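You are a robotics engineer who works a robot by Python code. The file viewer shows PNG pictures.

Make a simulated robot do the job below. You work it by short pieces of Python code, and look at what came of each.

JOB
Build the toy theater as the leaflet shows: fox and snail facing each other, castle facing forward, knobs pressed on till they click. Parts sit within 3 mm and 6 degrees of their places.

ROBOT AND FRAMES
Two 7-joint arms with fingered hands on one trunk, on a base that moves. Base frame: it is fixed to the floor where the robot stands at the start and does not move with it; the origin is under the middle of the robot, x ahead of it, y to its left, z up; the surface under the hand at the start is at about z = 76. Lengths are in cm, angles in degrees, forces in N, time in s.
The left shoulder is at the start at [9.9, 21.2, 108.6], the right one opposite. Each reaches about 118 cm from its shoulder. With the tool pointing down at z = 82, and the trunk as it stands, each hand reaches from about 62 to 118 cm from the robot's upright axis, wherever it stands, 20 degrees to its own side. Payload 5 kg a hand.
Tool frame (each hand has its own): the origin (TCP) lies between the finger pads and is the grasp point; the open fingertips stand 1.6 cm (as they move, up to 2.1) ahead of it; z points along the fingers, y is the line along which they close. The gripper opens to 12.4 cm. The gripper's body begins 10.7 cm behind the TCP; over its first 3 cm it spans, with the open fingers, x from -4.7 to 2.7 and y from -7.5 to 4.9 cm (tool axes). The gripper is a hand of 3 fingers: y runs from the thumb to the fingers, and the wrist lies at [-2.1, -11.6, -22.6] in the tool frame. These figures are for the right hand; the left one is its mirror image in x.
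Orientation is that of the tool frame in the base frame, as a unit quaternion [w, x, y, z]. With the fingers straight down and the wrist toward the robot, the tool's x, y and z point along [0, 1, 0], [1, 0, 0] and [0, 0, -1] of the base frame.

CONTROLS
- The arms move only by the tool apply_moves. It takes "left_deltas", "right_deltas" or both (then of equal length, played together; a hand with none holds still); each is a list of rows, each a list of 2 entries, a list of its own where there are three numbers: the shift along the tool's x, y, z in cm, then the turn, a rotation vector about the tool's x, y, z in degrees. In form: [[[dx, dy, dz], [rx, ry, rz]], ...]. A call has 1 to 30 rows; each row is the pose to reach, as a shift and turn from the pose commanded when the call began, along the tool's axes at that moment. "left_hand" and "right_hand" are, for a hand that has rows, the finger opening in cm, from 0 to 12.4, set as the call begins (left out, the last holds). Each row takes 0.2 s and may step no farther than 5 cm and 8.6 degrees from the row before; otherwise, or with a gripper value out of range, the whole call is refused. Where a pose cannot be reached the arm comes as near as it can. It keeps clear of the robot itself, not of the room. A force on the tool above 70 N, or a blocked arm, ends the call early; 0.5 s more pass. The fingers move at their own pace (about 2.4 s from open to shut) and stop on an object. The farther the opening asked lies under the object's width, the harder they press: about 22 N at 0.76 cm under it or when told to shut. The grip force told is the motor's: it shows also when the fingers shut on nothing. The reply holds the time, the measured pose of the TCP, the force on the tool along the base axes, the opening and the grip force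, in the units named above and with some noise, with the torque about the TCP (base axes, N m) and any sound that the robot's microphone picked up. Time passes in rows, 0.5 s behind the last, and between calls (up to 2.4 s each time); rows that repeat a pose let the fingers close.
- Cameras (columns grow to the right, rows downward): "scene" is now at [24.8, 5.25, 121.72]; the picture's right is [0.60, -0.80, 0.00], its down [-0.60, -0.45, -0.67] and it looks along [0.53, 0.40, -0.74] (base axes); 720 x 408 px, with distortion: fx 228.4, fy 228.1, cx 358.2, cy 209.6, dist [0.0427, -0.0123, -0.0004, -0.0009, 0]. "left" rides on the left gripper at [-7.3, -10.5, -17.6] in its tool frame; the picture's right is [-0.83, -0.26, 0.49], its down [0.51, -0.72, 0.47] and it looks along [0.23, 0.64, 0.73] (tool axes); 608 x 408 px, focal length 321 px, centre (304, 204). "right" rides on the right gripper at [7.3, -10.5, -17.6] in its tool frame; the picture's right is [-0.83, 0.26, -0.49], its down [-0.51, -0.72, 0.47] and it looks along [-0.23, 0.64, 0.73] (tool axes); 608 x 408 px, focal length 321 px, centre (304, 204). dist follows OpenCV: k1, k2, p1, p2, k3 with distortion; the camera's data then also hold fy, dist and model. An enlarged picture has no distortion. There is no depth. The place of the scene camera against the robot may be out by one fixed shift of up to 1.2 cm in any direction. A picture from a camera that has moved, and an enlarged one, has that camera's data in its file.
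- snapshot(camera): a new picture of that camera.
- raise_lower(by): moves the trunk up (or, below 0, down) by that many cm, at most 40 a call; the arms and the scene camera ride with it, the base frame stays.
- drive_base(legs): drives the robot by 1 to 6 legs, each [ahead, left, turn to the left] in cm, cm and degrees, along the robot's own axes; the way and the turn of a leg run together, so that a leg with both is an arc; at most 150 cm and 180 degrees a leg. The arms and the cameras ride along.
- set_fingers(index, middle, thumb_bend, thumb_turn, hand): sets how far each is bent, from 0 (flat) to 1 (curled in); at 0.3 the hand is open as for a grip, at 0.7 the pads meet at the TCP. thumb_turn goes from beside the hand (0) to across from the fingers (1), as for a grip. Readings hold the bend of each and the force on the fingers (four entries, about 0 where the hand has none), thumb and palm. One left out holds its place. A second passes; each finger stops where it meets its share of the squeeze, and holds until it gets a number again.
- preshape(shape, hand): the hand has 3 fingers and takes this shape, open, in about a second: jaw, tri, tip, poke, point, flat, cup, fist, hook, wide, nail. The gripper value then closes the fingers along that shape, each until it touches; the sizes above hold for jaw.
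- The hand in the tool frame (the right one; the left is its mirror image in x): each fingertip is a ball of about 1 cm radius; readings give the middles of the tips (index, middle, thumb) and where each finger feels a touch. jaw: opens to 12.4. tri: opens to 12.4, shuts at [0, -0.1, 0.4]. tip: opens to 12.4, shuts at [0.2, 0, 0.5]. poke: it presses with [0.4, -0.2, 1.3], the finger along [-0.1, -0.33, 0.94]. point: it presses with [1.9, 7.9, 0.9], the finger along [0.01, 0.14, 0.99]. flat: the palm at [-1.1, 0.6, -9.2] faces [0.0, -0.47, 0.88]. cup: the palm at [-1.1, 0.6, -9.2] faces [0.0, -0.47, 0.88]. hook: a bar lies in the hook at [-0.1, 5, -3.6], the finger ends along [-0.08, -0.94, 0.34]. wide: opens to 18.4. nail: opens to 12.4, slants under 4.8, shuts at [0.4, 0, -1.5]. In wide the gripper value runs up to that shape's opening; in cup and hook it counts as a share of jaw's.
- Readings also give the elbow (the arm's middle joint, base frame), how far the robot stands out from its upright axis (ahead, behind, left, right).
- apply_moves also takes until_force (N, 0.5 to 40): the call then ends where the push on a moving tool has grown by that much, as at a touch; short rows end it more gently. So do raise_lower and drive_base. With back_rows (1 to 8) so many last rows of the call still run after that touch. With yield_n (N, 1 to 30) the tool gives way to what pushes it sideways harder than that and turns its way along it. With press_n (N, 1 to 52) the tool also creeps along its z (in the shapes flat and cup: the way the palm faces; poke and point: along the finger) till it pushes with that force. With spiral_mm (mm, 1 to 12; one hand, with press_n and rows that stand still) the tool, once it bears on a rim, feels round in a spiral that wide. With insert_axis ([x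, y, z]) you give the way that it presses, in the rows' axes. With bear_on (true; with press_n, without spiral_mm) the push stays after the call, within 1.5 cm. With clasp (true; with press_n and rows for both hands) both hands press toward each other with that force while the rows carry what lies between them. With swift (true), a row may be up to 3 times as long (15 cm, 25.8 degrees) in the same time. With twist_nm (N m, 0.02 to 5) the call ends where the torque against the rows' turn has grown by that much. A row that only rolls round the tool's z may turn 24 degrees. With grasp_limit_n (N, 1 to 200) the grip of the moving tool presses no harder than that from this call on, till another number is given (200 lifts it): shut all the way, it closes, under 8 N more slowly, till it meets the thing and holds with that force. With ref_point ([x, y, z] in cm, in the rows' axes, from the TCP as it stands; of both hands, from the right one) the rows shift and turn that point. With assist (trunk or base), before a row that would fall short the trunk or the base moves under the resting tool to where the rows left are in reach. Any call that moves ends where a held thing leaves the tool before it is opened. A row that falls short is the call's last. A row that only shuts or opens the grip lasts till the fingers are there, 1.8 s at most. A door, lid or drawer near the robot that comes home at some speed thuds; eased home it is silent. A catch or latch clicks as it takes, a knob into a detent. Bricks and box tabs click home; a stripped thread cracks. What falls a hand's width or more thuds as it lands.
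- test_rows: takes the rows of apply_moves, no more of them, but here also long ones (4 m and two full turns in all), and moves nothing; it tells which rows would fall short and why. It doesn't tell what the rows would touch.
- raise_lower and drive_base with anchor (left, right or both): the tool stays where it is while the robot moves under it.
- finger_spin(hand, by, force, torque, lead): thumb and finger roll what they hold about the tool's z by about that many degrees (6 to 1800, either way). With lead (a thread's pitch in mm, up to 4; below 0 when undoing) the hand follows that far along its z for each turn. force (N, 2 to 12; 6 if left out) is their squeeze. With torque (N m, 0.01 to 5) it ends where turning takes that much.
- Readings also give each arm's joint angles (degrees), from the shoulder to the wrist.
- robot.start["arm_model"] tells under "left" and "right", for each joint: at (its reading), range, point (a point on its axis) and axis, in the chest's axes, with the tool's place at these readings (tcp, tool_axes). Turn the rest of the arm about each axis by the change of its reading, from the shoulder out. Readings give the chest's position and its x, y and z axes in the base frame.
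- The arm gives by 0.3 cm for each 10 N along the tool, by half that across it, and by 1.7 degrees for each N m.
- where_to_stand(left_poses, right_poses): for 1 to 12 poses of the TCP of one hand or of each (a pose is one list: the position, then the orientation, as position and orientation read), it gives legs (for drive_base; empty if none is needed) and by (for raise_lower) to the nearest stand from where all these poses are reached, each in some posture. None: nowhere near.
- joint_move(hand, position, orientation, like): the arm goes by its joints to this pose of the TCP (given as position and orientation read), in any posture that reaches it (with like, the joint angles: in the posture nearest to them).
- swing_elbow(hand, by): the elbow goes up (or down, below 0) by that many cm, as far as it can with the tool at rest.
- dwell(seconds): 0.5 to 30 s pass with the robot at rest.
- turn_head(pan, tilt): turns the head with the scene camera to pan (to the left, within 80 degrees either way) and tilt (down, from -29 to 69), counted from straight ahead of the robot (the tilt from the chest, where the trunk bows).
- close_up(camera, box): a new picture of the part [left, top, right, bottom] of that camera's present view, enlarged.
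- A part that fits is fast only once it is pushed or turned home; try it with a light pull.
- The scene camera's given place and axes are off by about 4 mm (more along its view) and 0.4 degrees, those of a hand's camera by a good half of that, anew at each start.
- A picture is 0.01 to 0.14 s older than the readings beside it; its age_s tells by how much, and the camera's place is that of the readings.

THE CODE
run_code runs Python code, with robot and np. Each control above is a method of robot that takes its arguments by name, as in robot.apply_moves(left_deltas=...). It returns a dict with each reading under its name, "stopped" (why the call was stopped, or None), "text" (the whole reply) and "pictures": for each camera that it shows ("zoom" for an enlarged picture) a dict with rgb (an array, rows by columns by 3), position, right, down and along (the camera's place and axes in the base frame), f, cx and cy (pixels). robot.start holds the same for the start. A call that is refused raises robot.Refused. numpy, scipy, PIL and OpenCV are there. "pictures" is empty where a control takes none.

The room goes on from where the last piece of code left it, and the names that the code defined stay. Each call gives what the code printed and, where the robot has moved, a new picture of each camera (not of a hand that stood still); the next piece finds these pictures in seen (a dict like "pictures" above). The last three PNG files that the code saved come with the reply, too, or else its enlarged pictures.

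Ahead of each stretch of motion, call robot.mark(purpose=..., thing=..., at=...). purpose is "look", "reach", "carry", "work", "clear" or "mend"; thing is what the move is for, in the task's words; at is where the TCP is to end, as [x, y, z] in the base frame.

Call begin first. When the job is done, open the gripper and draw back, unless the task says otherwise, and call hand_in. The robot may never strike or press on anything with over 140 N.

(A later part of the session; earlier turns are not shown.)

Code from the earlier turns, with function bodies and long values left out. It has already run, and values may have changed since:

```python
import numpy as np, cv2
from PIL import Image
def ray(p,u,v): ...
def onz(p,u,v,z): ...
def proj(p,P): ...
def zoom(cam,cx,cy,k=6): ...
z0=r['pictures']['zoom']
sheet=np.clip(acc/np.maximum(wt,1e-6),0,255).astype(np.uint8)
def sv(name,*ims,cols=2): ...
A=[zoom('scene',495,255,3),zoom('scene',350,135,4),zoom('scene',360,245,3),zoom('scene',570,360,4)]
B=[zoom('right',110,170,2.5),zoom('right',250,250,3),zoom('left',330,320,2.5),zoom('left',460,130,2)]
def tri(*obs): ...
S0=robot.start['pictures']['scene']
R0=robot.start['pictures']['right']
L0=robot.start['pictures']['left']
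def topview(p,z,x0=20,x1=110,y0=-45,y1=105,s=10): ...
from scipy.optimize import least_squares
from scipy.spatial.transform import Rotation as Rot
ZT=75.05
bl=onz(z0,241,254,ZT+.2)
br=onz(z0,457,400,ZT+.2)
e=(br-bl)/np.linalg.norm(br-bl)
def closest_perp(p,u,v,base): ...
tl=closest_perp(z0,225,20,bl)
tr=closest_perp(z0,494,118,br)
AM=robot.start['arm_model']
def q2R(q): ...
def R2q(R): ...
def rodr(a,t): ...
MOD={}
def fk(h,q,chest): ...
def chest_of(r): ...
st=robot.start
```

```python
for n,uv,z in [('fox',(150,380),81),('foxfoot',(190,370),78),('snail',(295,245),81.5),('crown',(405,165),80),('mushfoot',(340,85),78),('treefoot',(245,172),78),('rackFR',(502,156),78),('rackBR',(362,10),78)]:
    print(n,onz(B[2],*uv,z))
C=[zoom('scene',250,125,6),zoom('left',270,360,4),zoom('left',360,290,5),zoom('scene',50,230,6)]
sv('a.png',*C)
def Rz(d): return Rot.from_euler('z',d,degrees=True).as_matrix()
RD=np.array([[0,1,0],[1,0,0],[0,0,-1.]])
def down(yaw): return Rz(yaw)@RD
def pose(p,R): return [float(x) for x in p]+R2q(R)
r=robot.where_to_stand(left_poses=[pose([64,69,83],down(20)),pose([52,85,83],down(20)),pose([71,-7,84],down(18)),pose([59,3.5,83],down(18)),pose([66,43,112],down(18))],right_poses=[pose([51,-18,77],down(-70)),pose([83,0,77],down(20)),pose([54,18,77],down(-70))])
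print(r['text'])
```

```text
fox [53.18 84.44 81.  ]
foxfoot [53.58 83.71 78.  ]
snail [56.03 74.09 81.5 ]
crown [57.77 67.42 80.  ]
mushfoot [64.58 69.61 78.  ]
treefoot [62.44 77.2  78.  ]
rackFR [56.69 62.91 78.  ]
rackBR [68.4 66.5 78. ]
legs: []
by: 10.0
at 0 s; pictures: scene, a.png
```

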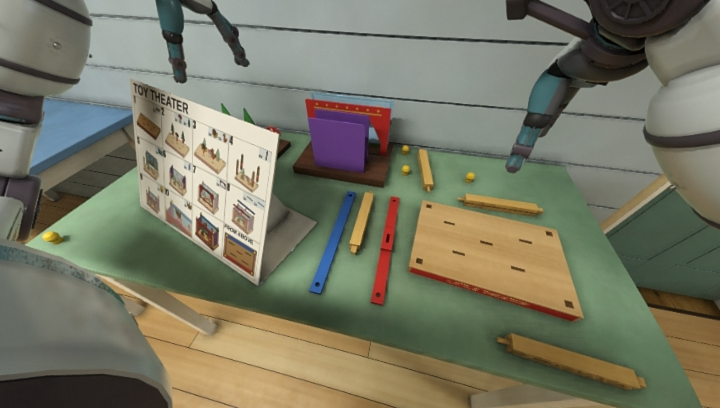

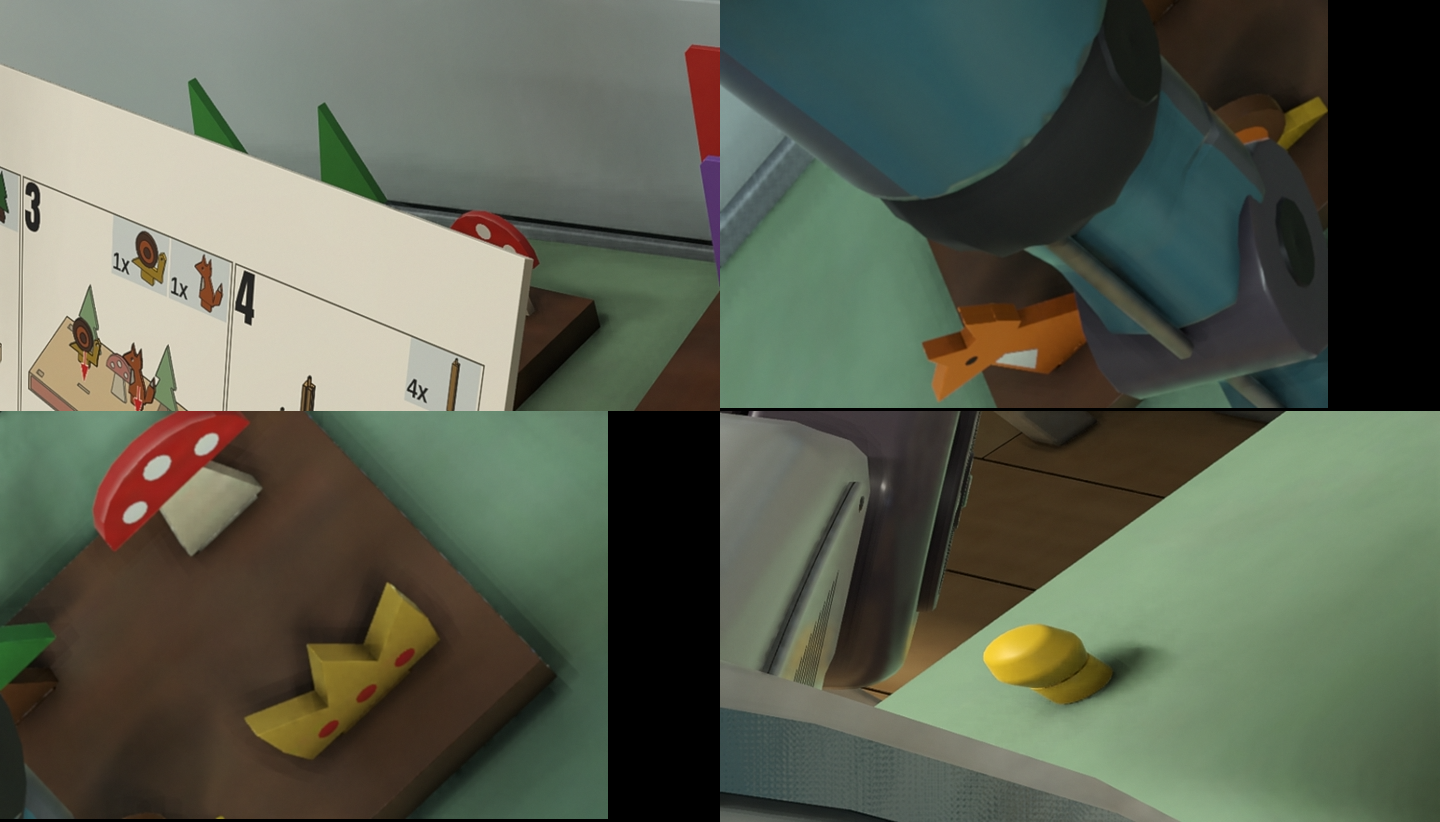

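```python
import time
def ang_about(a,p,q):
    p=p-a*(a@p);q=q-a*(a@q);return np.arctan2(a@np.cross(p,q),p@q)
def dec3(R,a1,a2,a3):
    c=a1@R@a3;k=(a1@a2)*(a2@a3);Aa=a1@a3-k;Bb=a1@np.cross(a2,a3);n=np.hypot(Aa,Bb)
    x=(c-k)/n
    if abs(x)>1: return []
    out=[]
    for s in (1,-1):
        t2=np.arctan2(Bb,Aa)+s*np.arccos(x);R2=rodr(a2,t2)
        t1=ang_about(a1,R2@a3,R@a3);R3=(rodr(a1,t1)@R2).T@R
        t3=ang_about(a3,a2,R3@a2);out.append((t1,t2,t3))
    return out
wrap=lambda d:(d+180)%360-180
def ik_all(h,p,R,chest,sw=np.arange(-180,180,6.),marg=0):
    m=MOD[h];pc=chest[1].T@(np.array(p,float)-chest[0]);Rc=chest[1].T@R;Rt=Rc@m['R'].T
    S=m['pt'][1];W0=m['pt'][5];E=m['pt'][3];a=m['ax'];W=pc+Rt@(W0-m['tcp']);d=np.linalg.norm(W-S)
    u=W0-E;v=S-E;ua=u@a[3];va=v@a[3];up=u-ua*a[3];vp=v-va*a[3]
    x=(up@up+vp@vp+(ua-va)**2-d*d)/(2*np.linalg.norm(up)*np.linalg.norm(vp))
    if abs(x)>1: return []
    out=[];lo=m['rng'][:,0]+marg;hi=m['rng'][:,1]-marg
    for s in (1,-1):
        t4=ang_about(a[3],up,vp)+s*np.arccos(x);q4=wrap(m['at'][3]+np.degrees(t4))
        if not lo[3]<=q4<=hi[3]: continue
        R4=rodr(a[3],t4);w=E+R4@u-S;w/=np.linalg.norm(w);n=(W-S)/d
        e0=E-S;e0=e0-w*(e0@w);e0/=np.linalg.norm(e0)
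        g=chest[1].T@np.array([0,0,-1.]);g=g-n*(g@n);g/=np.linalg.norm(g)
        F0=np.stack([w,e0,np.cross(w,e0)],1)
        for psi in sw:
            e1=rodr(n,np.radians(psi)*(1 if h=='left' else -1))@g
            R123=np.stack([n,e1,np.cross(n,e1)],1)@F0.T
            for t in dec3(R123,a[0],a[1],a[2]):
                q123=wrap(m['at'][:3]+np.degrees(t))
                if (q123<lo[:3]).any() or (q123>hi[:3]).any(): continue
                for tt in dec3((R123@R4).T@Rt,a[4],a[5],a[6]):
                    q567=wrap(m['at'][4:]+np.degrees(tt))
                    if (q567<lo[4:]).any() or (q567>hi[4:]).any(): continue
                    out.append((psi,np.r_[q123,q4,q567]))
    return out
TY=22.0
Uv=Rz(TY)@np.array([1.,0,0]);Vv=Rz(TY)@np.array([0,1.,0]);Zv=np.array([0,0,1.])
def box(c,R,hs): return (np.array(c,float),R,np.array(hs,float))
ey=(bl-br)/np.linalg.norm(bl-br);ez=(tl-bl)/np.linalg.norm(tl-bl)
OBS={'leaf':box((bl+br+tl+tr)/4,np.stack([np.cross(ey,ez),ey,ez],1),[.3,22.2,15.7]),
 'table':box(67.3*Uv+18*Vv+72*Zv,Rz(TY),[33,70,3.05]),
 'wall':box(111*Uv+100*Zv,Rz(TY),[10,200,100]),
 'panels':box([74,46.5,84.5],Rz(TY),[7.5,12.5,9.5])}
def sdist(P,b):
    d=np.abs((P-b[0])@b[1])-b[2];return np.linalg.norm(np.maximum(d,0),axis=-1)+np.minimum(d.max(-1),0)
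def spheres(h,q,chest):
    t,R,pts,ax=fk(h,q,chest);S,E,W=pts[1],pts[3],pts[5];sx=1 if h=='right' else -1
    P=[];r=[];nm=[]
    for f in np.linspace(.3,1,6): P.append(S+(E-S)*f);r.append(7);nm.append('upper')
    F=pts[4]
    for f in np.linspace(0,1,3)[1:]: P.append(E+(F-E)*f);r.append(6.5);nm.append('fore')
    for f in np.linspace(0,1,8)[1:]: P.append(F+(W-F)*f);r.append(6-1.2*f);nm.append('fore' if f<.99 else 'wrist')
    for c,rr,n_ in [([-1.8,-8.3,-18.2],4,'hand'),([-1.2,-4.5,-13.5],4,'hand'),([-1,0,-10],3.5,'hand'),([7.3,-11.2,-18.6],3,'cam')]:
        P.append(t+R@(np.array(c)*[sx,1,1]));r.append(rr);nm.append(n_)
    return np.array(P),np.array(r),nm
def clear(h,q,chest,skip=()):
    P,r,nm=spheres(h,q,chest);best=(99,'')
    for k,b in OBS.items():
        if k in skip: continue
        d=sdist(P,b)-r;i=d.argmin()
        if d[i]<best[0]: best=(round(float(d[i]),1),nm[i]+'-'+k)
    return best
def survey(h,p,R,chest,name='',marg=3,pr=True):
    s=ik_all(h,p,R,chest,marg=marg)
    if not s:
        if pr: print(name,'none')
        return []
    o=[(psi,q,clear(h,q,chest)) for psi,q in s]
    if pr:
        for sg in (-1,1):
            oo=[x for x in o if np.sign(x[1][5])==sg]
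            if oo:
                b=max(oo,key=lambda x:x[2][0]);ok=[x[0] for x in oo if x[2][0]>2]
                print(name,'q6',sg,'psi',oo[0][0],oo[-1][0],'ok',(min(ok),max(ok)) if ok else None,'best',b[0],np.round(b[1]).astype(int),b[2])
    return o
ch0=chest_of(st)
print([ (a,np.round(b)) for a,b in ik_all('left',st['left_position'],q2R(st['left_orientation']),ch0)][:30:3])
for zz,xx,pit in [(110,8.3,36),(125,6,25),(136,3,12)]:
    ch=(np.array([xx,0,zz]),Rot.from_euler('y',pit,degrees=True).as_matrix());print('---',zz)
    for n,p,R in [('mush',[64.5,69.5,83],down(18)),('snail',[56,75,81],down(18)),('fox',[53.5,83.5,82],down(18)),('foxflip',[53.5,83.5,82],down(198)),('slotR',[71,-7,85],down(18)),('slotfox',[62.7,-7.3,82],down(18)),('slotfoxflip',[62.7,-7.3,82],down(198))]:
        survey('left',p,R,ch,n)
```

```text
[(np.float64(-132.0), array([170.,   1., 101., 110.,  88.,  77.,  70.])), (np.float64(-126.0), array([ 165.,    1.,   97.,  110.,  -89.,  -82., -111.])), (np.float64(-114.0), array([156.,   0.,  90., 110.,  97.,  93.,  70.])), (np.float64(-108.0), array([ 151.,    0.,   86.,  110.,  -80.,  -98., -109.])), (np.float64(-96.0), array([142.,   1.,  79., 110., 107., 107.,  73.])), (np.float64(-90.0), array([ 137.,    2.,   76.,  110.,  -69., -112., -105.])), (np.float64(42.0), array([  35.,   68.,   48.,  110.,   76., -103.,    3.])), (np.float64(60.0), array([ -6.,  75.,  76., 110.,  86., -88.,   6.])), (np.float64(72.0), array([137., 105., -75., 110.,  92., -77.,   6.])), (np.float64(78.0), array([-60.,  74., 117., 110.,  96., -72.,   5.]))]
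--- 110
mush q6 -1 psi -150.0 168.0 ok (np.float64(-150.0), np.float64(168.0)) best -150.0 [ 165   15  129  102  -77  -41 -108] (7.1, 'wrist-leaf')
mush q6 1 psi -150.0 168.0 ok (np.float64(-150.0), np.float64(168.0)) best -150.0 [165  15 129 102 103  41  72] (7.1, 'wrist-leaf')
snail q6 -1 psi -180.0 174.0 ok None best -180.0 [   6  143  -47  103  -91  -22 -121] (-1.0, 'wrist-leaf')
snail q6 1 psi -180.0 174.0 ok None best -180.0 [  6 143 -47 103  89  22  59] (-1.0, 'wrist-leaf')
fox q6 -1 psi -180.0 174.0 ok None best -180.0 [   7  138  -51   93 -110  -27 -106] (-1.1, 'wrist-leaf')
fox q6 1 psi -180.0 174.0 ok None best -180.0 [  7 138 -51  93  70  27  74] (-1.1, 'wrist-leaf')
foxflip q6 -1 psi -132.0 174.0 ok (np.float64(-132.0), np.float64(174.0)) best -132.0 [ 143   28  122   56 -156  -92  131] (3.9, 'wrist-wall')
foxflip q6 1 psi -180.0 174.0 ok (np.float64(-180.0), np.float64(174.0)) best -180.0 [-20 136 -25  56 -18  91 -26] (3.9, 'wrist-wall')
slotR q6 -1 psi 72.0 144.0 ok (np.float64(96.0), np.float64(144.0)) best 132.0 [ 158   11 -126  112   74  -68  121] (16.5, 'hand-table')
slotR q6 1 psi 72.0 144.0 ok (np.float64(96.0), np.float64(144.0)) best 132.0 [ 158   11 -126  112 -106   68  -59] (16.5, 'hand-table')
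slotfox q6 -1 psi 84.0 144.0 ok (np.float64(96.0), np.float64(144.0)) best 126.0 [ 153   12 -122  122   69  -77  131] (13.5, 'hand-table')
slotfox q6 1 psi 84.0 144.0 ok (np.float64(96.0), np.float64(144.0)) best 126.0 [ 153   12 -122  122 -111   77  -49] (13.5, 'hand-table')
slotfoxflip q6 -1 psi 60.0 132.0 ok (np.float64(102.0), np.float64(132.0)) best 132.0 [ 151   10 -130   90  158  -70 -117] (13.5, 'hand-table')
slotfoxflip q6 1 psi 60.0 144.0 ok (np.float64(102.0), np.float64(144.0)) best 132.0 [ 151   10 -130   90  -22   70   63] (13.5, 'hand-table')
--- 125
mush q6 -1 psi -180.0 174.0 ok (np.float64(-180.0), np.float64(174.0)) best -180.0 [ -26  141  -27   95  -61  -19 -143] (7.1, 'wrist-leaf')
mush q6 1 psi -180.0 174.0 ok (np.float64(-180.0), np.float64(174.0)) best -180.0 [-26 141 -27  95 119  19  37] (7.1, 'wrist-leaf')
snail q6 -1 psi -180.0 174.0 ok None best -180.0 [ -22  133  -34   96  -68  -23 -145] (-1.0, 'wrist-leaf')
snail q6 1 psi -180.0 174.0 ok None best -180.0 [-22 133 -34  96 112  23  35] (-1.0, 'wrist-leaf')
fox q6 -1 psi -180.0 174.0 ok None best -180.0 [ -21  128  -37   86  -91  -24 -125] (-1.1, 'wrist-leaf')
fox q6 1 psi -180.0 174.0 ok None best -180.0 [-21 128 -37  86  89  24  55] (-1.1, 'wrist-leaf')
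foxflip q6 -1 psi -138.0 174.0 ok (np.float64(-138.0), np.float64(174.0)) best -138.0 [ 119   34  137   44 -158  -88  140] (3.9, 'wrist-wall')
foxflip q6 1 psi -180.0 174.0 ok (np.float64(-180.0), np.float64(174.0)) best -180.0 [-53 133  -9  44 -18  88 -24] (3.9, 'wrist-wall')
slotR q6 -1 psi -6.0 144.0 ok (np.float64(-6.0), np.float64(144.0)) best 108.0 [ 118   17 -114  105   51  -81  117] (16.5, 'hand-table')
slotR q6 1 psi -6.0 144.0 ok (np.float64(-6.0), np.float64(144.0)) best 108.0 [ 118   17 -114  105 -129   81  -63] (16.5, 'hand-table')
slotfox q6 -1 psi -12.0 144.0 ok (np.float64(-12.0), np.float64(144.0)) best 108.0 [ 117   15 -117  114   48  -85  127] (13.5, 'hand-table')
slotfox q6 1 psi -12.0 144.0 ok (np.float64(-12.0), np.float64(144.0)) best 108.0 [ 117   15 -117  114 -132   85  -53] (13.5, 'hand-table')
slotfoxflip q6 -1 psi 54.0 138.0 ok (np.float64(78.0), np.float64(138.0)) best 108.0 [ 114   15 -113   82  131  -75 -109] (13.5, 'hand-table')
slotfoxflip q6 1 psi 54.0 144.0 ok (np.float64(78.0), np.float64(144.0)) best 108.0 [ 114   15 -113   82  -49   75   71] (13.5, 'hand-table')
--- 136
mush q6 -1 psi -180.0 174.0 ok (np.float64(-180.0), np.float64(174.0)) best -180.0 [ -56  138  -15   84  -53  -19 -150] (7.1, 'wrist-leaf')
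mush q6 1 psi -180.0 174.0 ok (np.float64(-180.0), np.float64(174.0)) best -180.0 [-56 138 -15  84 127  19  30] (7.1, 'wrist-leaf')
snail q6 -1 psi -180.0 174.0 ok None best -180.0 [ -55  129  -18   85  -60  -23 -151] (-1.0, 'wrist-leaf')
snail q6 1 psi -180.0 174.0 ok None best -180.0 [-55 129 -18  85 120  23  29] (-1.0, 'wrist-leaf')
fox q6 -1 psi -180.0 174.0 ok None best -180.0 [ -56  123  -19   75  -85  -23 -130] (-1.1, 'wrist-leaf')
fox q6 1 psi -180.0 174.0 ok None best -180.0 [-56 123 -19  75  95  23  50] (-1.1, 'wrist-leaf')
foxflip none
slotR q6 -1 psi -12.0 138.0 ok (np.float64(-12.0), np.float64(138.0)) best 102.0 [  92   15 -113   94   41  -77  114] (16.5, 'hand-table')
slotR q6 1 psi -12.0 138.0 ok (np.float64(-12.0), np.float64(138.0)) best 102.0 [  92   15 -113   94 -139   77  -67] (16.5, 'hand-table')
slotfox q6 -1 psi -18.0 138.0 ok (np.float64(-18.0), np.float64(138.0)) best 96.0 [  86   17 -112  103   34  -85  119] (13.5, 'hand-table')
slotfox q6 1 psi -18.0 138.0 ok (np.float64(-18.0), np.float64(138.0)) best -18.0 [  16  -18  -22  103  142   81 -147] (13.5, 'hand-table')
slotfoxflip q6 -1 psi 42.0 138.0 ok (np.float64(42.0), np.float64(138.0)) best 96.0 [  86   12 -104   67  118  -80 -113] (13.5, 'hand-table')
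slotfoxflip q6 1 psi 42.0 138.0 ok (np.float64(42.0), np.float64(138.0)) best 96.0 [  86   12 -104   67  -62   80   67] (13.5, 'hand-table')
at 0 s; pictures: none, as the robot has not moved
```

```python
BY=18.2
bu=Rz(BY)@np.array([1.,0,0]);bv=Rz(BY)@np.array([0,1.,0])
HOLE={'BL':np.array([68.24,14.78,78]),'BR':np.array([76.61,-10.9,78]),'FR':np.array([60.74,-16.26,78]),'FL':np.array([52.24,9.51,78])}
GA={'FL':-bv,'FR':bu,'BR':bv,'BL':-bu}
zt=77.25
PE={'P2':(onz(A[0],278,31,zt),onz(A[0],490,61,zt)),
    'P4':((onz(A[3],129,115,zt)+onz(A[3],130,176,zt))/2,(onz(A[3],609,255,zt)+onz(A[3],637,328,zt))/2),
    'P3':(onz(A[2],387,49,zt),onz(A[2],344,206,zt)),
    'P1':(onz(B[0],286,358,zt),onz(B[0],292,67,zt))}
for k,(a,b) in PE.items(): print(k,a,b,np.linalg.norm(a-b),np.degrees(np.arctan2(*(a-b)[[1,0]])))
def postR(a,g,sx,t):
    t=np.radians(t);z=g*np.cos(t)-a*np.sin(t);x=sx*(a*np.cos(t)+g*np.sin(t));return np.stack([x,np.cross(z,x),z],1)
def rng(o):
    ok=sorted(set(int(x[0]) for x in o if x[2][0]>1.5))
    if not ok: return '-'
    segs=[[ok[0],ok[0]]]
    for v in ok[1:]:
        if v-segs[-1][1]<=6: segs[-1][1]=v
        else: segs.append([v,v])
    return ','.join('%d..%d'%tuple(s) for s in segs)
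ch=(np.array([4,0,132.]),Rot.from_euler('y',15,degrees=True).as_matrix())
for h in ('right','left'):
  for sx in (1,-1):
    for t in (15,45):
        s=''
        for k,(a,b) in PE.items():
            ax=(a-b)/np.linalg.norm(a-b);p=b+ax*10;p[2]=76.5
            s+=' %s:%s'%(k,rng(survey(h,p,postR(ax,-Zv,sx,t),ch,pr=False)))
        s+=' |'
        for k in HOLE:
            s+=' %s:%s'%(k,rng(survey(h,HOLE[k]+10*Zv,postR(Zv,GA[k],sx,t),ch,pr=False)))
        print(h,sx,t,s)
```

```text
P2 [77.9   8.58 77.25] [85.3  -7.44 77.25] 17.64636464947815 114.78925277058805
P4 [48.36 -9.71 77.25] [ 54.44 -26.23  77.25] 17.60310015060284 110.19834647084225
P3 [63.57 30.47 77.25] [47.6  23.27 77.25] 17.516306221733387 24.28296216589721
P1 [76.9  18.65 77.25] [91.64 28.06 77.25] 17.487122804766734 -147.44838043777852
right 1 15  P2:-18..138 P4:-24..120 P3:- P1:- | BL:- BR:-132..-114,-54..138 FR:-30..108 FL:-
right 1 45  P2:-12..132 P4:-30..120 P3:- P1:-12..138 | BL:- BR:-36..132 FR:-24..78,108..126 FL:114..132
right -1 15  P2:- P4:84..132 P3:0..138 P1:- | BL:- BR:- FR:-24..126,150..156 FL:-24..18
right -1 45  P2:- P4:102..132 P3:- P1:- | BL:- BR:102..138 FR:-12..150 FL:-18..18,108..138
left 1 15  P2:-18..24,90..132 P4:-30..36,84..132 P3:-132..-120,114..126,144..156 P1:-30..12,78..138 | BL:- BR:- FR:-30..36,84..132 FL:120..126
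left 1 45  P2:-24..24,102..108,132..132 P4:-36..48,120..120 P3:- P1:-24..36,90..138 | BL:132..138 BR:18..24,84..132 FR:-18..30,84..138 FL:90..138
left -1 15  P2:-144..-114,-66..138 P4:12..42,84..138 P3:96..132 P1:- | BL:- BR:- FR:- FL:-18..114
left -1 45  P2:-138..-120,-24..24,84..138 P4:-12..30,96..132 P3:108..138 P1:-30..6,102..132 | BL:-138..-120,78..138 BR:- FR:114..120 FL:-18..120
at 0 s; pictures: none, as the robot has not moved
```

```python
LOG=[];ST=dict(robot.start)
def upd(r,show=True,hands=('left','right')):
    global ST
    ST={**ST,**{k:v for k,v in r.items() if k!='pictures'}};LOG.append({k:v for k,v in r.items() if k!='pictures'})
    if show:
        print('t',r.get('t'),'stopped',r['stopped'],{k:v for k,v in r.items() if k not in robot.start and k!='pictures'})
        for h in hands:
            print(' ',h,'p',r[h+'_position'],'F',r[h+'_contact_force'],'T',r[h+'_ft_torque'],'gap',r[h+'_finger_gap'],'gf',r[h+'_grasp_force'],'el',r[h+'_elbow'],'q',r[h+'_joint angles'])
    return r
robot.mark(purpose='reach',thing='mushroom',at=[64.5,69.5,83])
r=upd(robot.raise_lower(by=22))
print(r['text'])
```

```text
t 3.2 stopped None {}
  left p [53.07, 65.57, 125.62] F [-0.3, -0.7, -0.1] T [-0.02, -0.01, 0.01] gap 12.35 gf 0.1 el [10.14, 66.63, 116.79] q [28.3, 70.1, 35.4, 105.4, 74.4, -99.4, 3.4]
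  right p [71.79, 3.47, 120.78] F [-0.3, 0.4, -0.2] T [0.0, 0.01, -0.03] gap 12.38 gf 0.1 el [49.42, -31.56, 115.21] q [88.0, 15.2, -46.2, 106.7, 35.5, -115.1, 54.8]
t: 3.2
left_position: [53.07, 65.57, 125.62]
left_orientation: [-0.001, 0.707, 0.707, -0.002]
left_contact_force: [-0.3, -0.7, -0.1]
left_ft_torque: [-0.02, -0.01, 0.01]
left_finger_gap: 12.35
left_grasp_force: 0.1
left_shape: jaw
left_bend: [0.3, 0.3, 0.3, 0.97]
left_finger forces: [0.0, 0.1, 0.0, 0.1, 0.1, 0.1]
left_fingertips: [[-0.88, 7.06, 0.39], [1.58, 7.12, 0.49], [0.03, -7.22, 0.2]]
left_joint angles: [28.3, 70.1, 35.4, 105.4, 74.4, -99.4, 3.4]
left_elbow: [10.14, 66.63, 116.79]
right_position: [71.79, 3.47, 120.78]
right_orientation: [-0.001, 0.707, 0.707, -0.002]
right_contact_force: [-0.3, 0.4, -0.2]
right_ft_torque: [0.0, 0.01, -0.03]
right_finger_gap: 12.38
right_grasp_force: 0.1
right_shape: jaw
right_bend: [0.3, 0.3, 0.3, 0.97]
right_finger forces: [0.0, 0.0, 0.1, 0.0, 0.1, 0.0]
right_fingertips: [[0.86, 7.1, 0.39], [-1.58, 7.16, 0.57], [-0.02, -7.24, 0.26]]
right_joint angles: [88.0, 15.2, -46.2, 106.7, 35.5, -115.1, 54.8]
right_elbow: [49.42, -31.56, 115.21]
trunk travel left (down, up): [-49.5, 6.8]
robot x, y, heading: [-0.01, -0.15, -0.0]
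stands out: [81.3, 26.0, 76.5, 39.7]
chest position: [3.26, -0.05, 131.55]
chest axes: [[0.9382, -0.0001, -0.3462], [0.0, 1.0, -0.0002], [0.3462, 0.0002, 0.9382]]
head pan, tilt: [36.8, 48.1]
at 3 s; pictures: scene, right, left
```

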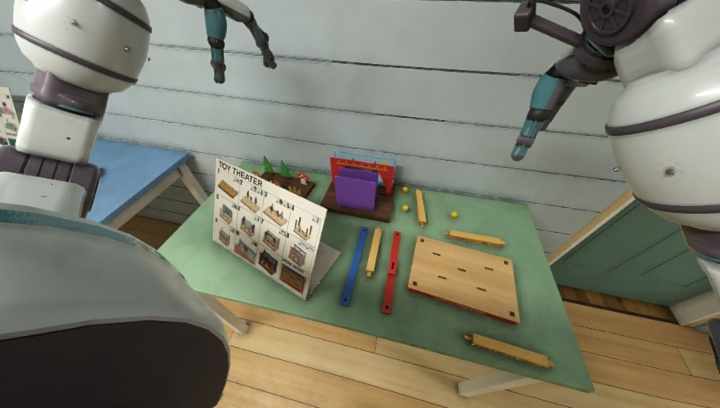

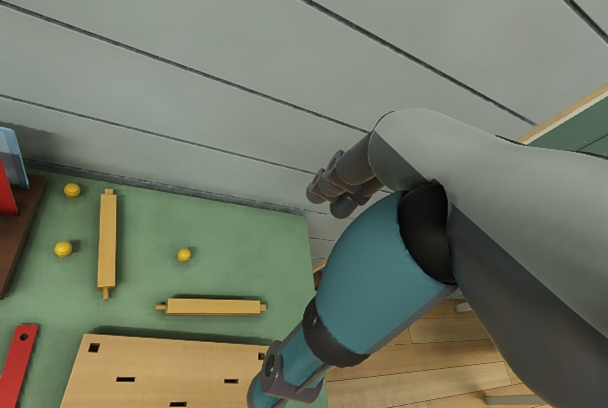

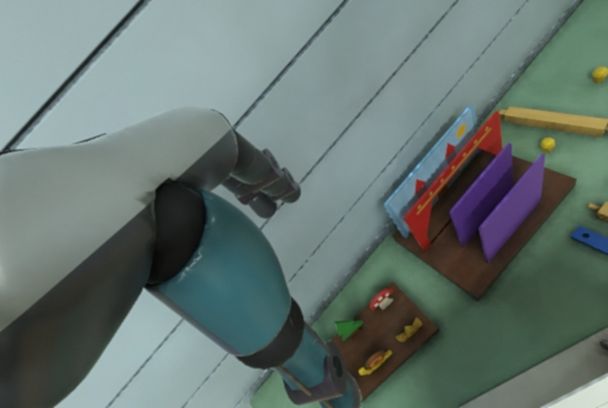

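```python
def tag(p,cam):
    p=dict(p);p['cam']=cam;p['st']=dict(ST);return p
for nm_,lst,cam in (('A',A,'scene'),('B',B[:2],'right'),('B2',B[2:],'left')):
    for p in lst: p['cam']=cam;p['st']=robot.start
for p,cam in ((S0,'scene'),(R0,'right'),(L0,'left'),(z0,'scene'),(C[0],'scene'),(C[1],'left'),(C[2],'left'),(C[3],'scene')): p['cam']=cam;p['st']=robot.start
CAL={c:np.zeros(6) for c in ('scene','left','right')}
def cp(p,cal=None):
    c=(cal or CAL)[p['cam']];M=np.stack([p['right'],p['down'],p['along']],1)
    o=dict(p);o['position']=np.array(p['position'])+M@c[:3];M=M@Rot.from_rotvec(np.radians(c[3:])).as_matrix()
    o['right'],o['down'],o['along']=M.T;return o
def snap(cam): return tag(robot.snapshot(camera=cam)['pictures'][cam],cam)
def look(cam,P,k=6,off=(0,0)):
    s=snap(cam);u,v=proj(cp(s),P)[0];return tag(zoom(cam,u+off[0],v+off[1],k),cam)
S1,R1,L1=snap('scene'),snap('right'),snap('left')
print(S1['position'],S1['along'],[snap('right')['position'] for i in range(3)])
D=[look('scene',[58,76,82]),look('left',[59,72,81],4),look('scene',[64.5,-1,78],4),look('right',[69,1,78],2.8)]
sv('a.png',*D)
```

```text
[ 17.32   5.28 145.68] [ 0.53  0.4  -0.74] [array([ 61.35,  10.87, 138.43]), array([ 61.35,  10.87, 138.43]), array([ 61.35,  10.87, 138.43])]
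at 3 s; pictures: a.png
```

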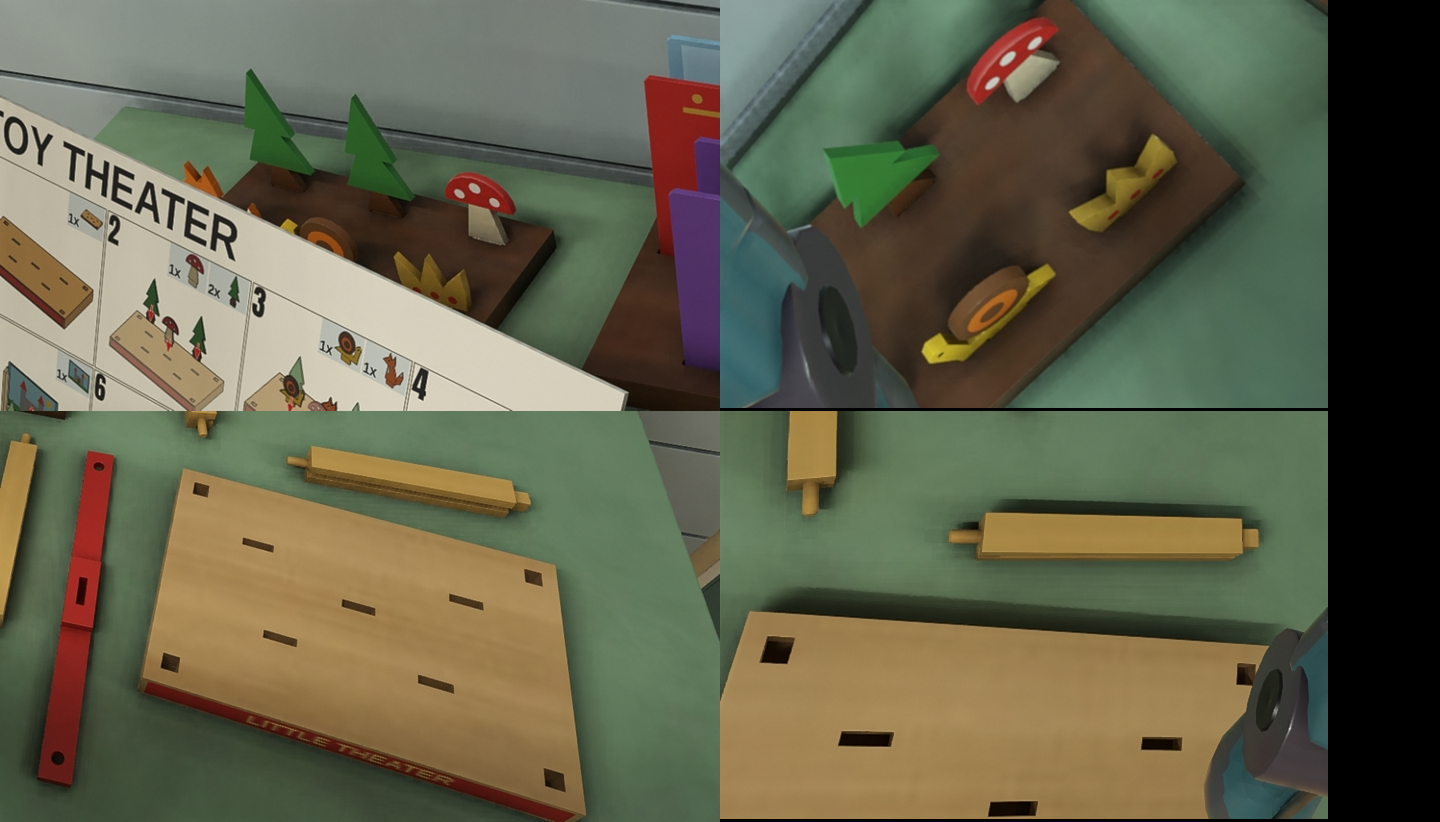

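```python
from scipy.ndimage import map_coordinates,gaussian_filter
def pj(p,P):
    P=np.asarray(P,float);sh=P.shape[:-1];P=P.reshape(-1,3)-np.array(p['position'])
    z=P@p['along'];x=P@p['right']/z;y=P@p['down']/z
    if 'dist' in p:
        k1,k2,p1,p2,_=p['dist'];r2=x*x+y*y;k=1+k1*r2+k2*r2*r2
        x,y=x*k+2*p1*x*y+p2*(r2+2*x*x),y*k+p1*(r2+2*y*y)+2*p2*x*y
    return np.stack([x*p['f']+p['cx'],y*p.get('fy',p['f'])+p['cy']],1).reshape(sh+(2,))
def smooth(p):
    if 'sm' not in p: p['sm']=gaussian_filter(p['rgb'].astype(np.float32),(1,1,0))
    return p['sm']
def find_edges(p,segs,w,step=8,thr=3.,pc=None):
    pc=pc or cp(p);im=smooth(p);H,W=im.shape[:2];uv=pj(pc,segs);out=[]
    ts=np.arange(-w-1,w+1.01,.5)
    for i,(a,b) in enumerate(uv):
        L=np.linalg.norm(b-a)
        if L<4 or L>5000: continue
        d=(b-a)/L;n=np.array([-d[1],d[0]]);K=int(np.clip(L/step,2,14))
        for s in np.linspace(.5-.5*max(1-8/L,.3),.5+.5*max(1-8/L,.3),K):
            c=a+(b-a)*s
            if not(w+2<c[0]<W-w-3 and w+2<c[1]<H-w-3): continue
            pts=c+ts[:,None]*n;pr=0
            for o in (-1.5,0,1.5):
                q=pts+o*d;pr=pr+np.stack([map_coordinates(im[...,k],[q[:,1],q[:,0]],order=1) for k in range(3)],1)/3
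            g=np.linalg.norm(pr[2:]-pr[:-2],axis=1);j=g.argmax()
            if j==0 or j==len(g)-1 or g[j]<thr: continue
            dj=.5*(g[j-1]-g[j+1])/(g[j-1]-2*g[j]+g[j+1]-1e-9)
            out.append((i,*(c+n*(ts[1+j]+.5*dj))))
    return np.array(out).reshape(-1,3)
def eres(pc,segs,ob):
    uv=pj(pc,segs)[ob[:,0].astype(int)];d=uv[:,1]-uv[:,0];d/=np.linalg.norm(d,axis=1)[:,None]
    e=ob[:,1:]-uv[:,0];return e[:,1]*d[:,0]-e[:,0]*d[:,1]
def efit(model,x0,sig,pics,ws=(6,3,2),verbose=True,thr=3.):
    x0=np.array(x0,float);sig=np.array(sig,float);fr=sig>0;x=x0.copy();pcs=[cp(p) for p in pics]
    def full(y): z=x0.copy();z[fr]=y;return z
    for w in ws:
        obs=[find_edges(p,model(x,p),w,pc=pc,thr=thr) for p,pc in zip(pics,pcs)]
        def f(y):
            z=full(y);r=[eres(pc,model(z,p),o) for p,pc,o in zip(pics,pcs,obs) if len(o)]
            r=np.concatenate(r);c=max(w/4,.7);r=np.sign(r)*c*np.sqrt(np.log1p((r/c)**2))
            return np.r_[r,(y-x0[fr])/sig[fr]]
        x=full(least_squares(f,x[fr]).x)
    if verbose: print('fit',np.round(x,3).tolist(),[(len(o),round(float(np.median(np.abs(eres(pc,model(x,p),o)))),2)) if len(o) else 0 for p,pc,o in zip(pics,pcs,obs)])
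    return x,obs
def draw(p,segs=None,pts=None,col=(0,255,255),im=None,k=1):
    im=(cv2.resize(p['rgb'],None,fx=k,fy=k,interpolation=cv2.INTER_CUBIC) if k!=1 else p['rgb'].copy()) if im is None else im;pc=cp(p)
    T=lambda a:tuple(np.clip(np.round(((a+.5)*k-.5)*16),-1e6,1e6).astype(int).tolist())
    if segs is not None:
        for a,b in pj(pc,segs): cv2.line(im,T(a),T(b),col,1,cv2.LINE_AA,4)
    if pts is not None:
        for a in pj(pc,np.atleast_2d(pts)): cv2.circle(im,T(a),40,(255,0,255),1,cv2.LINE_AA,4)
    return im
def loop(P): P=np.array(P,float);return np.stack([P,np.roll(P,-1,0)],1)
def rect(cu,cv,hu,hv,z=0): return loop([[cu-hu,cv-hv,z],[cu+hu,cv-hv,z],[cu+hu,cv+hv,z],[cu-hu,cv+hv,z]])
# board: x,y,z,yaw, hu,hv, pu,pv,hh, su,sv, tree u,v, mush u, fox u,v
def board_loc(g):
    hu,hv,pu,pv,hh,su,sv_,tu,tv,mu,fu,fv=g
    s=[rect(0,0,hu,hv)]+[rect(a*pu,b*pv,hh,hh) for a in(-1,1) for b in(-1,1)]
    s+=[rect(u,v,su,sv_) for u,v in((tu,tv),(tu,-tv),(mu,0),(fu,fv),(fu,-fv))]
    return np.concatenate(s)
def board_m(x,p=None): return board_loc(x[4:16])@Rz(x[3]).T+x[:3]
xb0=[64.45,-0.72,78,18.3,10.3,15.4,8.4,13.5,.62,.35,1.25,4.3,8.2,1.0,-3.7,5.75]
for pp in ([A[0]],[D[2]],[D[3]],[R0]):
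    sg=[1,1,0,2]+[.3]*12 if pp[0]['cam']=='scene' else [1,1,0,2]+[0]*12
    x,_=efit(board_m,xb0,sg,pp,ws=(8,5,3,2))
    if pp[0] is A[0]: xb0=x
sv('a.png',draw(A[0],board_m(xb0)),draw(D[2],board_m(xb0)),draw(D[3],board_m(xb0)),draw(R0,board_m(xb0)))
```

```text
fit [64.447, -0.68, 78.0, 18.253, 10.24, 15.418, 8.391, 13.553, 0.649, 0.348, 1.281, 4.319, 8.214, 1.046, -3.667, 5.745] [(152, 0.14)]
fit [64.037, -0.624, 78.0, 18.269, 10.144, 15.252, 8.308, 13.418, 0.642, 0.346, 1.267, 4.275, 8.13, 1.032, -3.631, 5.692] [(148, 0.12)]
fit [64.513, -0.711, 78.0, 18.776, 10.24, 15.418, 8.391, 13.553, 0.649, 0.348, 1.281, 4.319, 8.214, 1.046, -3.667, 5.745] [(67, 0.23)]
fit [64.635, -0.821, 78.0, 18.687, 10.24, 15.418, 8.391, 13.553, 0.649, 0.348, 1.281, 4.319, 8.214, 1.046, -3.667, 5.745] [(51, 0.2)]
at 3 s; pictures: a.png
```

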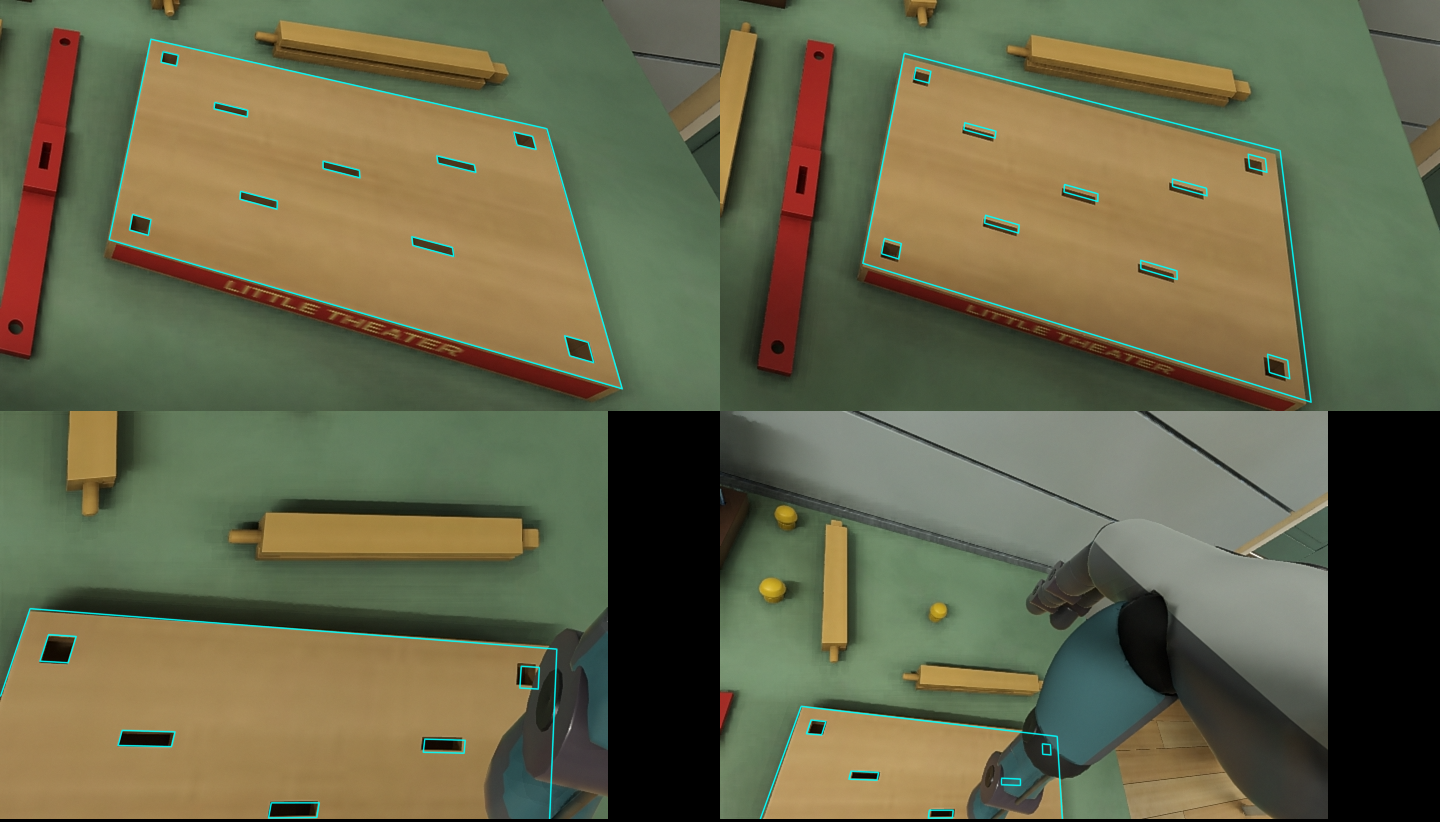

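```python
GB=[10,15,8.2,13.2,.63,.34,1.245,4.2,8.0,1.0,-3.6,5.6]
def bm(x,p=None): return board_loc(GB)@Rz(x[3]).T+x[:3]
BOBS=[]  # (picture, edge observations, board epoch)
def add_board(p,x0,ep=0,ws=(8,5,3,2)):
    x,o=efit(bm,x0,[1,1,1,1],[p],ws=ws);BOBS.append((p,o[0],ep));return x
xs=add_board(A[0],[63.4,-.5,79.2,18.25]);xs2=add_board(D[2],[63.2,-.5,79.2,18.27])
xr=add_board(D[3],[64.5,-.5,79.2,18.7]);xr2=add_board(R0,[64.5,-.5,79,18.7])
```

```text
fit [63.434, -0.521, 79.135, 18.278] [(152, 0.22)]
fit [63.311, -0.527, 79.068, 18.275] [(147, 0.17)]
fit [64.472, -0.401, 79.012, 18.777] [(76, 0.1)]
fit [64.527, -0.517, 79.055, 18.721] [(51, 0.16)]
at 3 s; pictures: none, as the robot has not moved
```

```python
PTS={}  # name -> list of (picture,u,v,sigma)
def addp(n,*obs,s=1.5): PTS.setdefault(n,[]).extend([(p,u,v,s) for p,u,v in obs])
def blob(p,u,v,r=12,tol=45):
    im=p['rgb'].astype(int);c=im[int(v),int(u)];m=(np.abs(im-c).max(2)<tol).astype(np.uint8)
    yy,xx=np.mgrid[:im.shape[0],:im.shape[1]];m&=((xx-u)**2+(yy-v)**2<r*r)
    n,lab=cv2.connectedComponents(m);k=lab==lab[int(v),int(u)];return p,float(xx[k].mean()),float(yy[k].mean())
addp('frBR',(C[0],594,298),(B[2],362,10),(D[0],552,231),(A[1],120,228),s=2.5)
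addp('stemR',(D[0],507,245),(D[1],338,64),(C[2],261,78),(B[2],356,69))
addp('stemL',(D[0],470,237),(D[1],298,102),(C[2],193,144),(B[2],325,97))
addp('dotL',blob(D[0],455,187),blob(D[1],259,83),blob(C[2],135,101,22),s=.5)
addp('dotM',blob(D[0],474,189),blob(D[1],288,59),blob(C[2],157,56,22),blob(C[0],483,232),s=.5)
addp('dotR',blob(D[0],494,200),blob(D[1],318,35),blob(C[2],206,33,22),s=.5)
BX={0:np.array([64.5,-.5,79.03,18.6])};PX={}
def ctri(*obs): return tri(*[(cp(o[0]),o[1],o[2]) for o in obs])
def con(p,u,v,z): return onz(cp(p),u,v,z)
def skey(p): return (p['cam'],round(p['st']['t'],2))
def ba(verbose=True,sp=.025,sr=.03):
    names=list(PTS);eps=sorted(BX);keys=sorted(set([skey(o[0]) for o in BOBS]+[skey(o[0]) for n in names for o in PTS[n]]));cams=['scene','left','right']
    for n in names:
        if n not in PX: PX[n]=ctri(*PTS[n])[0]
    x0=np.r_[np.concatenate([CAL[c] for c in cams]),np.concatenate([BX[e] for e in eps]),np.concatenate([PX[n] for n in names]) if names else [],np.zeros(6*len(keys))]
    pri=np.array([.8,.8,.8,.3,.3,.3]+[.15,.15,.2,.15,.15,.15]*2);i1=18;i2=i1+4*len(eps);i3=i2+3*len(names)
    def f(x):
        r=[x[:18]/pri,x[i3:]/np.tile([sp]*3+[sr]*3,len(keys))];cache={}
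        def cc(p):
            if id(p) not in cache:
                k=keys.index(skey(p));j=cams.index(p['cam']);cache[id(p)]=cp(p,{p['cam']:x[6*j:6*j+6]+x[i3+6*k:i3+6*k+6]})
            return cache[id(p)]
        segs={e:bm(x[i1+4*k:i1+4*k+4]) for k,e in enumerate(eps)}
        for p,o,e in BOBS:
            q=eres(cc(p),segs[e],o)/.7;r.append(np.sign(q)*np.sqrt(np.log1p(q*q))*.6)
        for k,n in enumerate(names):
            for p,u,v,s in PTS[n]: r.append((pj(cc(p),x[i2+3*k:i2+3*k+3])-[u,v])/s)
        r.append([(x[i1+4*k+2]-x[i1+2])/.003 for k in range(len(eps))])
        return np.concatenate(r)
    s=least_squares(f,x0);x=s.x;sd=np.sqrt(np.diag(np.linalg.inv(s.jac.T@s.jac)))
    for j,c in enumerate(cams):
        CAL[c]=x[6*j:6*j+6]
        if verbose: print(c,CAL[c],'sd',sd[6*j:6*j+6])
    for k,e in enumerate(eps):
        BX[e]=x[i1+4*k:i1+4*k+4]
        if verbose: print('board',e,BX[e],'sd',sd[i1+4*k:i1+4*k+4])
    for k,n in enumerate(names):
        PX[n]=x[i2+3*k:i2+3*k+3]
        if verbose>1: print(n,PX[n],[round(float(np.linalg.norm(pj(cp(p),PX[n])-[u,v])),1) for p,u,v,s_ in PTS[n]])
    if verbose: print('max view shift',np.abs(x[i3:].reshape(-1,6)).max(0))
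ba(2)
print('tree1 tip',ctri((D[0],354,95),(D[1],106,149),(C[0],322,104)))
print('tree2 tip',ctri((D[0],250,69),(C[0],193,79)))
print('rack FR',ctri((D[1],521,179),(B[2],502,154),(C[2],548,252)))
```

```text
scene [ 0.9  -0.13  1.1   0.13  0.12 -0.42] sd [0.19 0.15 0.19 0.07 0.1  0.1 ]
left [-0.15  0.08 -0.4   0.07 -0.3   0.14] sd [0.13 0.13 0.19 0.12 0.12 0.13]
right [ 0.04  0.05  0.41 -0.01  0.25  0.02] sd [0.13 0.13 0.17 0.11 0.1  0.11]
board 0 [64.82 -0.77 78.75 18.63] sd [0.17 0.14 0.16 0.13]
frBR [69.08 67.02 77.05] [1.7, 0.5, 3.3, 1.5]
stemR [65.9  68.91 76.58] [3.6, 4.7, 2.9, 2.4]
stemL [65.   71.68 76.63] [2.5, 4.1, 2.2, 2.5]
dotL [65.03 71.86 80.92] [2.6, 7.3, 5.9]
dotM [65.31 70.23 81.88] [2.9, 3.6, 2.7, 1.0]
dotR [65.85 68.77 80.91] [1.7, 6.7, 3.3]
max view shift [0.01 0.01 0.03 0.02 0.02 0.01]
tree1 tip (array([63.17, 78.57, 87.28]), array([0.17, 0.09, 0.11]))
tree2 tip (array([60.29, 85.79, 87.8 ]), array([0.05, 0.05]))
rack FR (array([57.24, 63.42, 76.64]), array([0.12, 0.07, 0.07]))
at 3 s; pictures: none, as the robot has not moved
```

```python
for n in PTS: print(n,[(round(u,1),round(v,1),np.round(pj(cp(p),PX[n])-[u,v],1).tolist()) for p,u,v,s in PTS[n]])
def crop(p,u,v,w=60,k=4,segs=None,pts=None):
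    im=draw(p,segs,pts,k=k);im=cv2.copyMakeBorder(im,w*k,w*k,w*k,w*k,0);return im[int(v)*k:(int(v)+2*w)*k,int(u)*k:(int(u)+2*w)*k]
P_=np.array(list(PX.values()))
sv('a.png',crop(D[0],485,205,pts=P_),crop(D[1],295,60,pts=P_),crop(C[2],180,80,120,2,pts=P_),cols=3)
```

```text
frBR [(594, 298, [0.2, 1.7]), (362, 10, [0.5, -0.1]), (552, 231, [-0.4, -3.3]), (120, 228, [-0.0, 1.5])]
stemR [(507, 245, [-3.6, 0.1]), (338, 64, [-2.0, -4.3]), (261, 78, [0.5, 2.8]), (356, 69, [1.7, -1.6])]
stemL [(470, 237, [-2.2, -1.3]), (298, 102, [-2.4, -3.2]), (193, 144, [2.0, 1.0]), (325, 97, [-0.5, 2.5])]
dotL [(455.3, 186.8, [0.4, 2.6]), (258.0, 82.8, [6.7, -2.9]), (134.7, 101.0, [-5.6, 1.8])]
dotM [(474.1, 187.9, [-2.0, -2.1]), (287.4, 58.0, [-2.3, -2.8]), (156.7, 56.2, [1.8, 2.0]), (482.7, 231.1, [0.8, 0.7])]
dotR [(494.0, 202.2, [0.4, -1.6]), (318.1, 32.8, [-5.0, 4.4]), (206.0, 32.9, [2.9, -1.7])]
at 3 s; pictures: a.png
```

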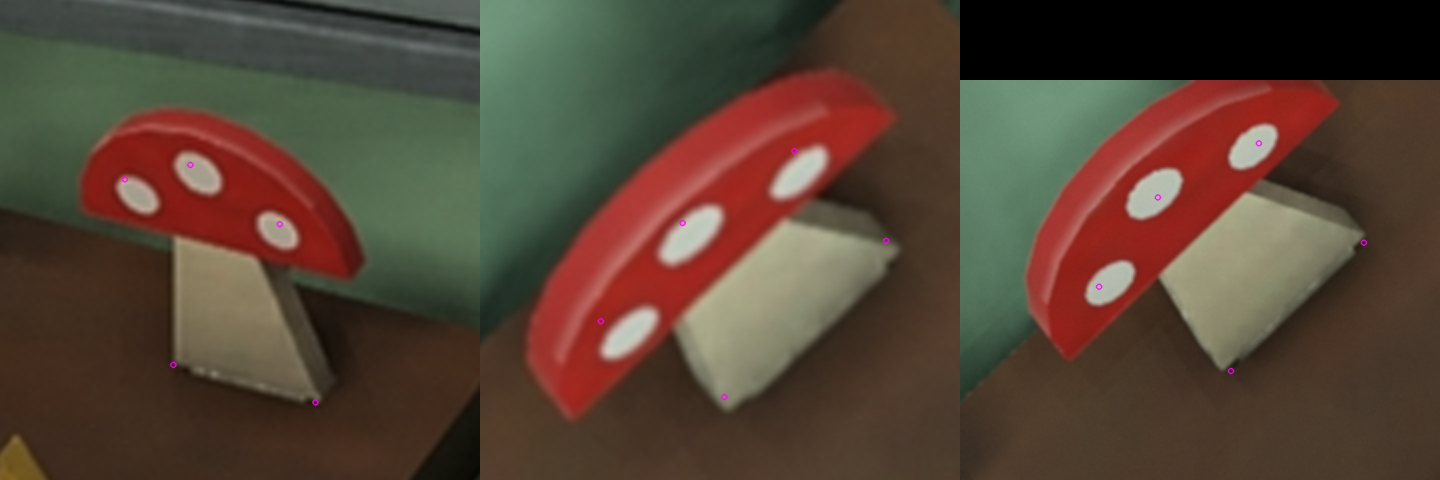

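```python
PTS.clear();PX.clear()
addp('frBR',(C[0],594,298),(B[2],362,10),(D[0],552,231),(A[1],120,228),s=4)
addp('dotL',blob(D[0],459,193),blob(D[1],272,83),blob(C[2],135,101,22),s=.5)
addp('dotM',blob(D[0],474,188),blob(D[1],288,59),blob(C[2],157,56,22),blob(C[0],483,232),s=.5)
addp('dotR',blob(D[0],494,202),blob(D[1],315,43),blob(C[2],206,33,22),s=.5)
ba(2)
print('tree1 tip',ctri((D[0],354,95),(D[1],106,149),(C[0],322,104)))
print('tree2 tip',ctri((D[0],250,69),(C[0],193,79)))
print('rack FR',ctri((D[1],521,179),(B[2],502,154),(C[2],548,252)))
print('stem',ctri((D[0],507,245),(D[1],338,64),(C[2],261,78)),ctri((D[0],470,237),(D[1],298,102),(C[2],193,144)))
sv('a.png',crop(D[0],330,150,100,3),crop(D[1],170,180,100,3),crop(C[0],270,140,100,3),cols=3)
```

```text
scene [ 0.76 -0.26  0.62  0.2  -0.   -0.38] sd [0.19 0.15 0.19 0.07 0.1  0.1 ]
left [ 0.    0.08 -0.02 -0.05  0.   -0.  ] sd [0.13 0.13 0.19 0.12 0.13 0.13]
right [ 0.05 -0.03 -0.01 -0.04  0.23  0.03] sd [0.13 0.13 0.17 0.11 0.1  0.11]
board 0 [64.58 -0.64 79.14 18.62] sd [0.17 0.14 0.16 0.13]
frBR [68.23 66.48 78.18] [1.4, 1.3, 1.5, 1.3]
dotL [64.09 70.9  82.09] [0.2, 0.1, 0.2]
dotM [64.5  69.56 82.98] [0.1, 0.1, 0.2, 0.3]
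dotR [64.91 68.22 82.1 ] [0.1, 0.1, 0.2]
max view shift [0.01 0.   0.   0.   0.02 0.01]
tree1 tip (array([62.42, 77.77, 88.42]), array([0.02, 0.06, 0.05]))
tree2 tip (array([60.01, 86.02, 88.36]), array([0.04, 0.04]))
rack FR (array([56.95, 63.04, 77.19]), array([0.07, 0.05, 0.05]))
stem (array([65.09, 68.24, 77.87]), array([0.14, 0.12, 0.02])) (array([64.16, 70.94, 77.94]), array([0.02, 0.03, 0.02]))
at 3 s; pictures: a.png
```

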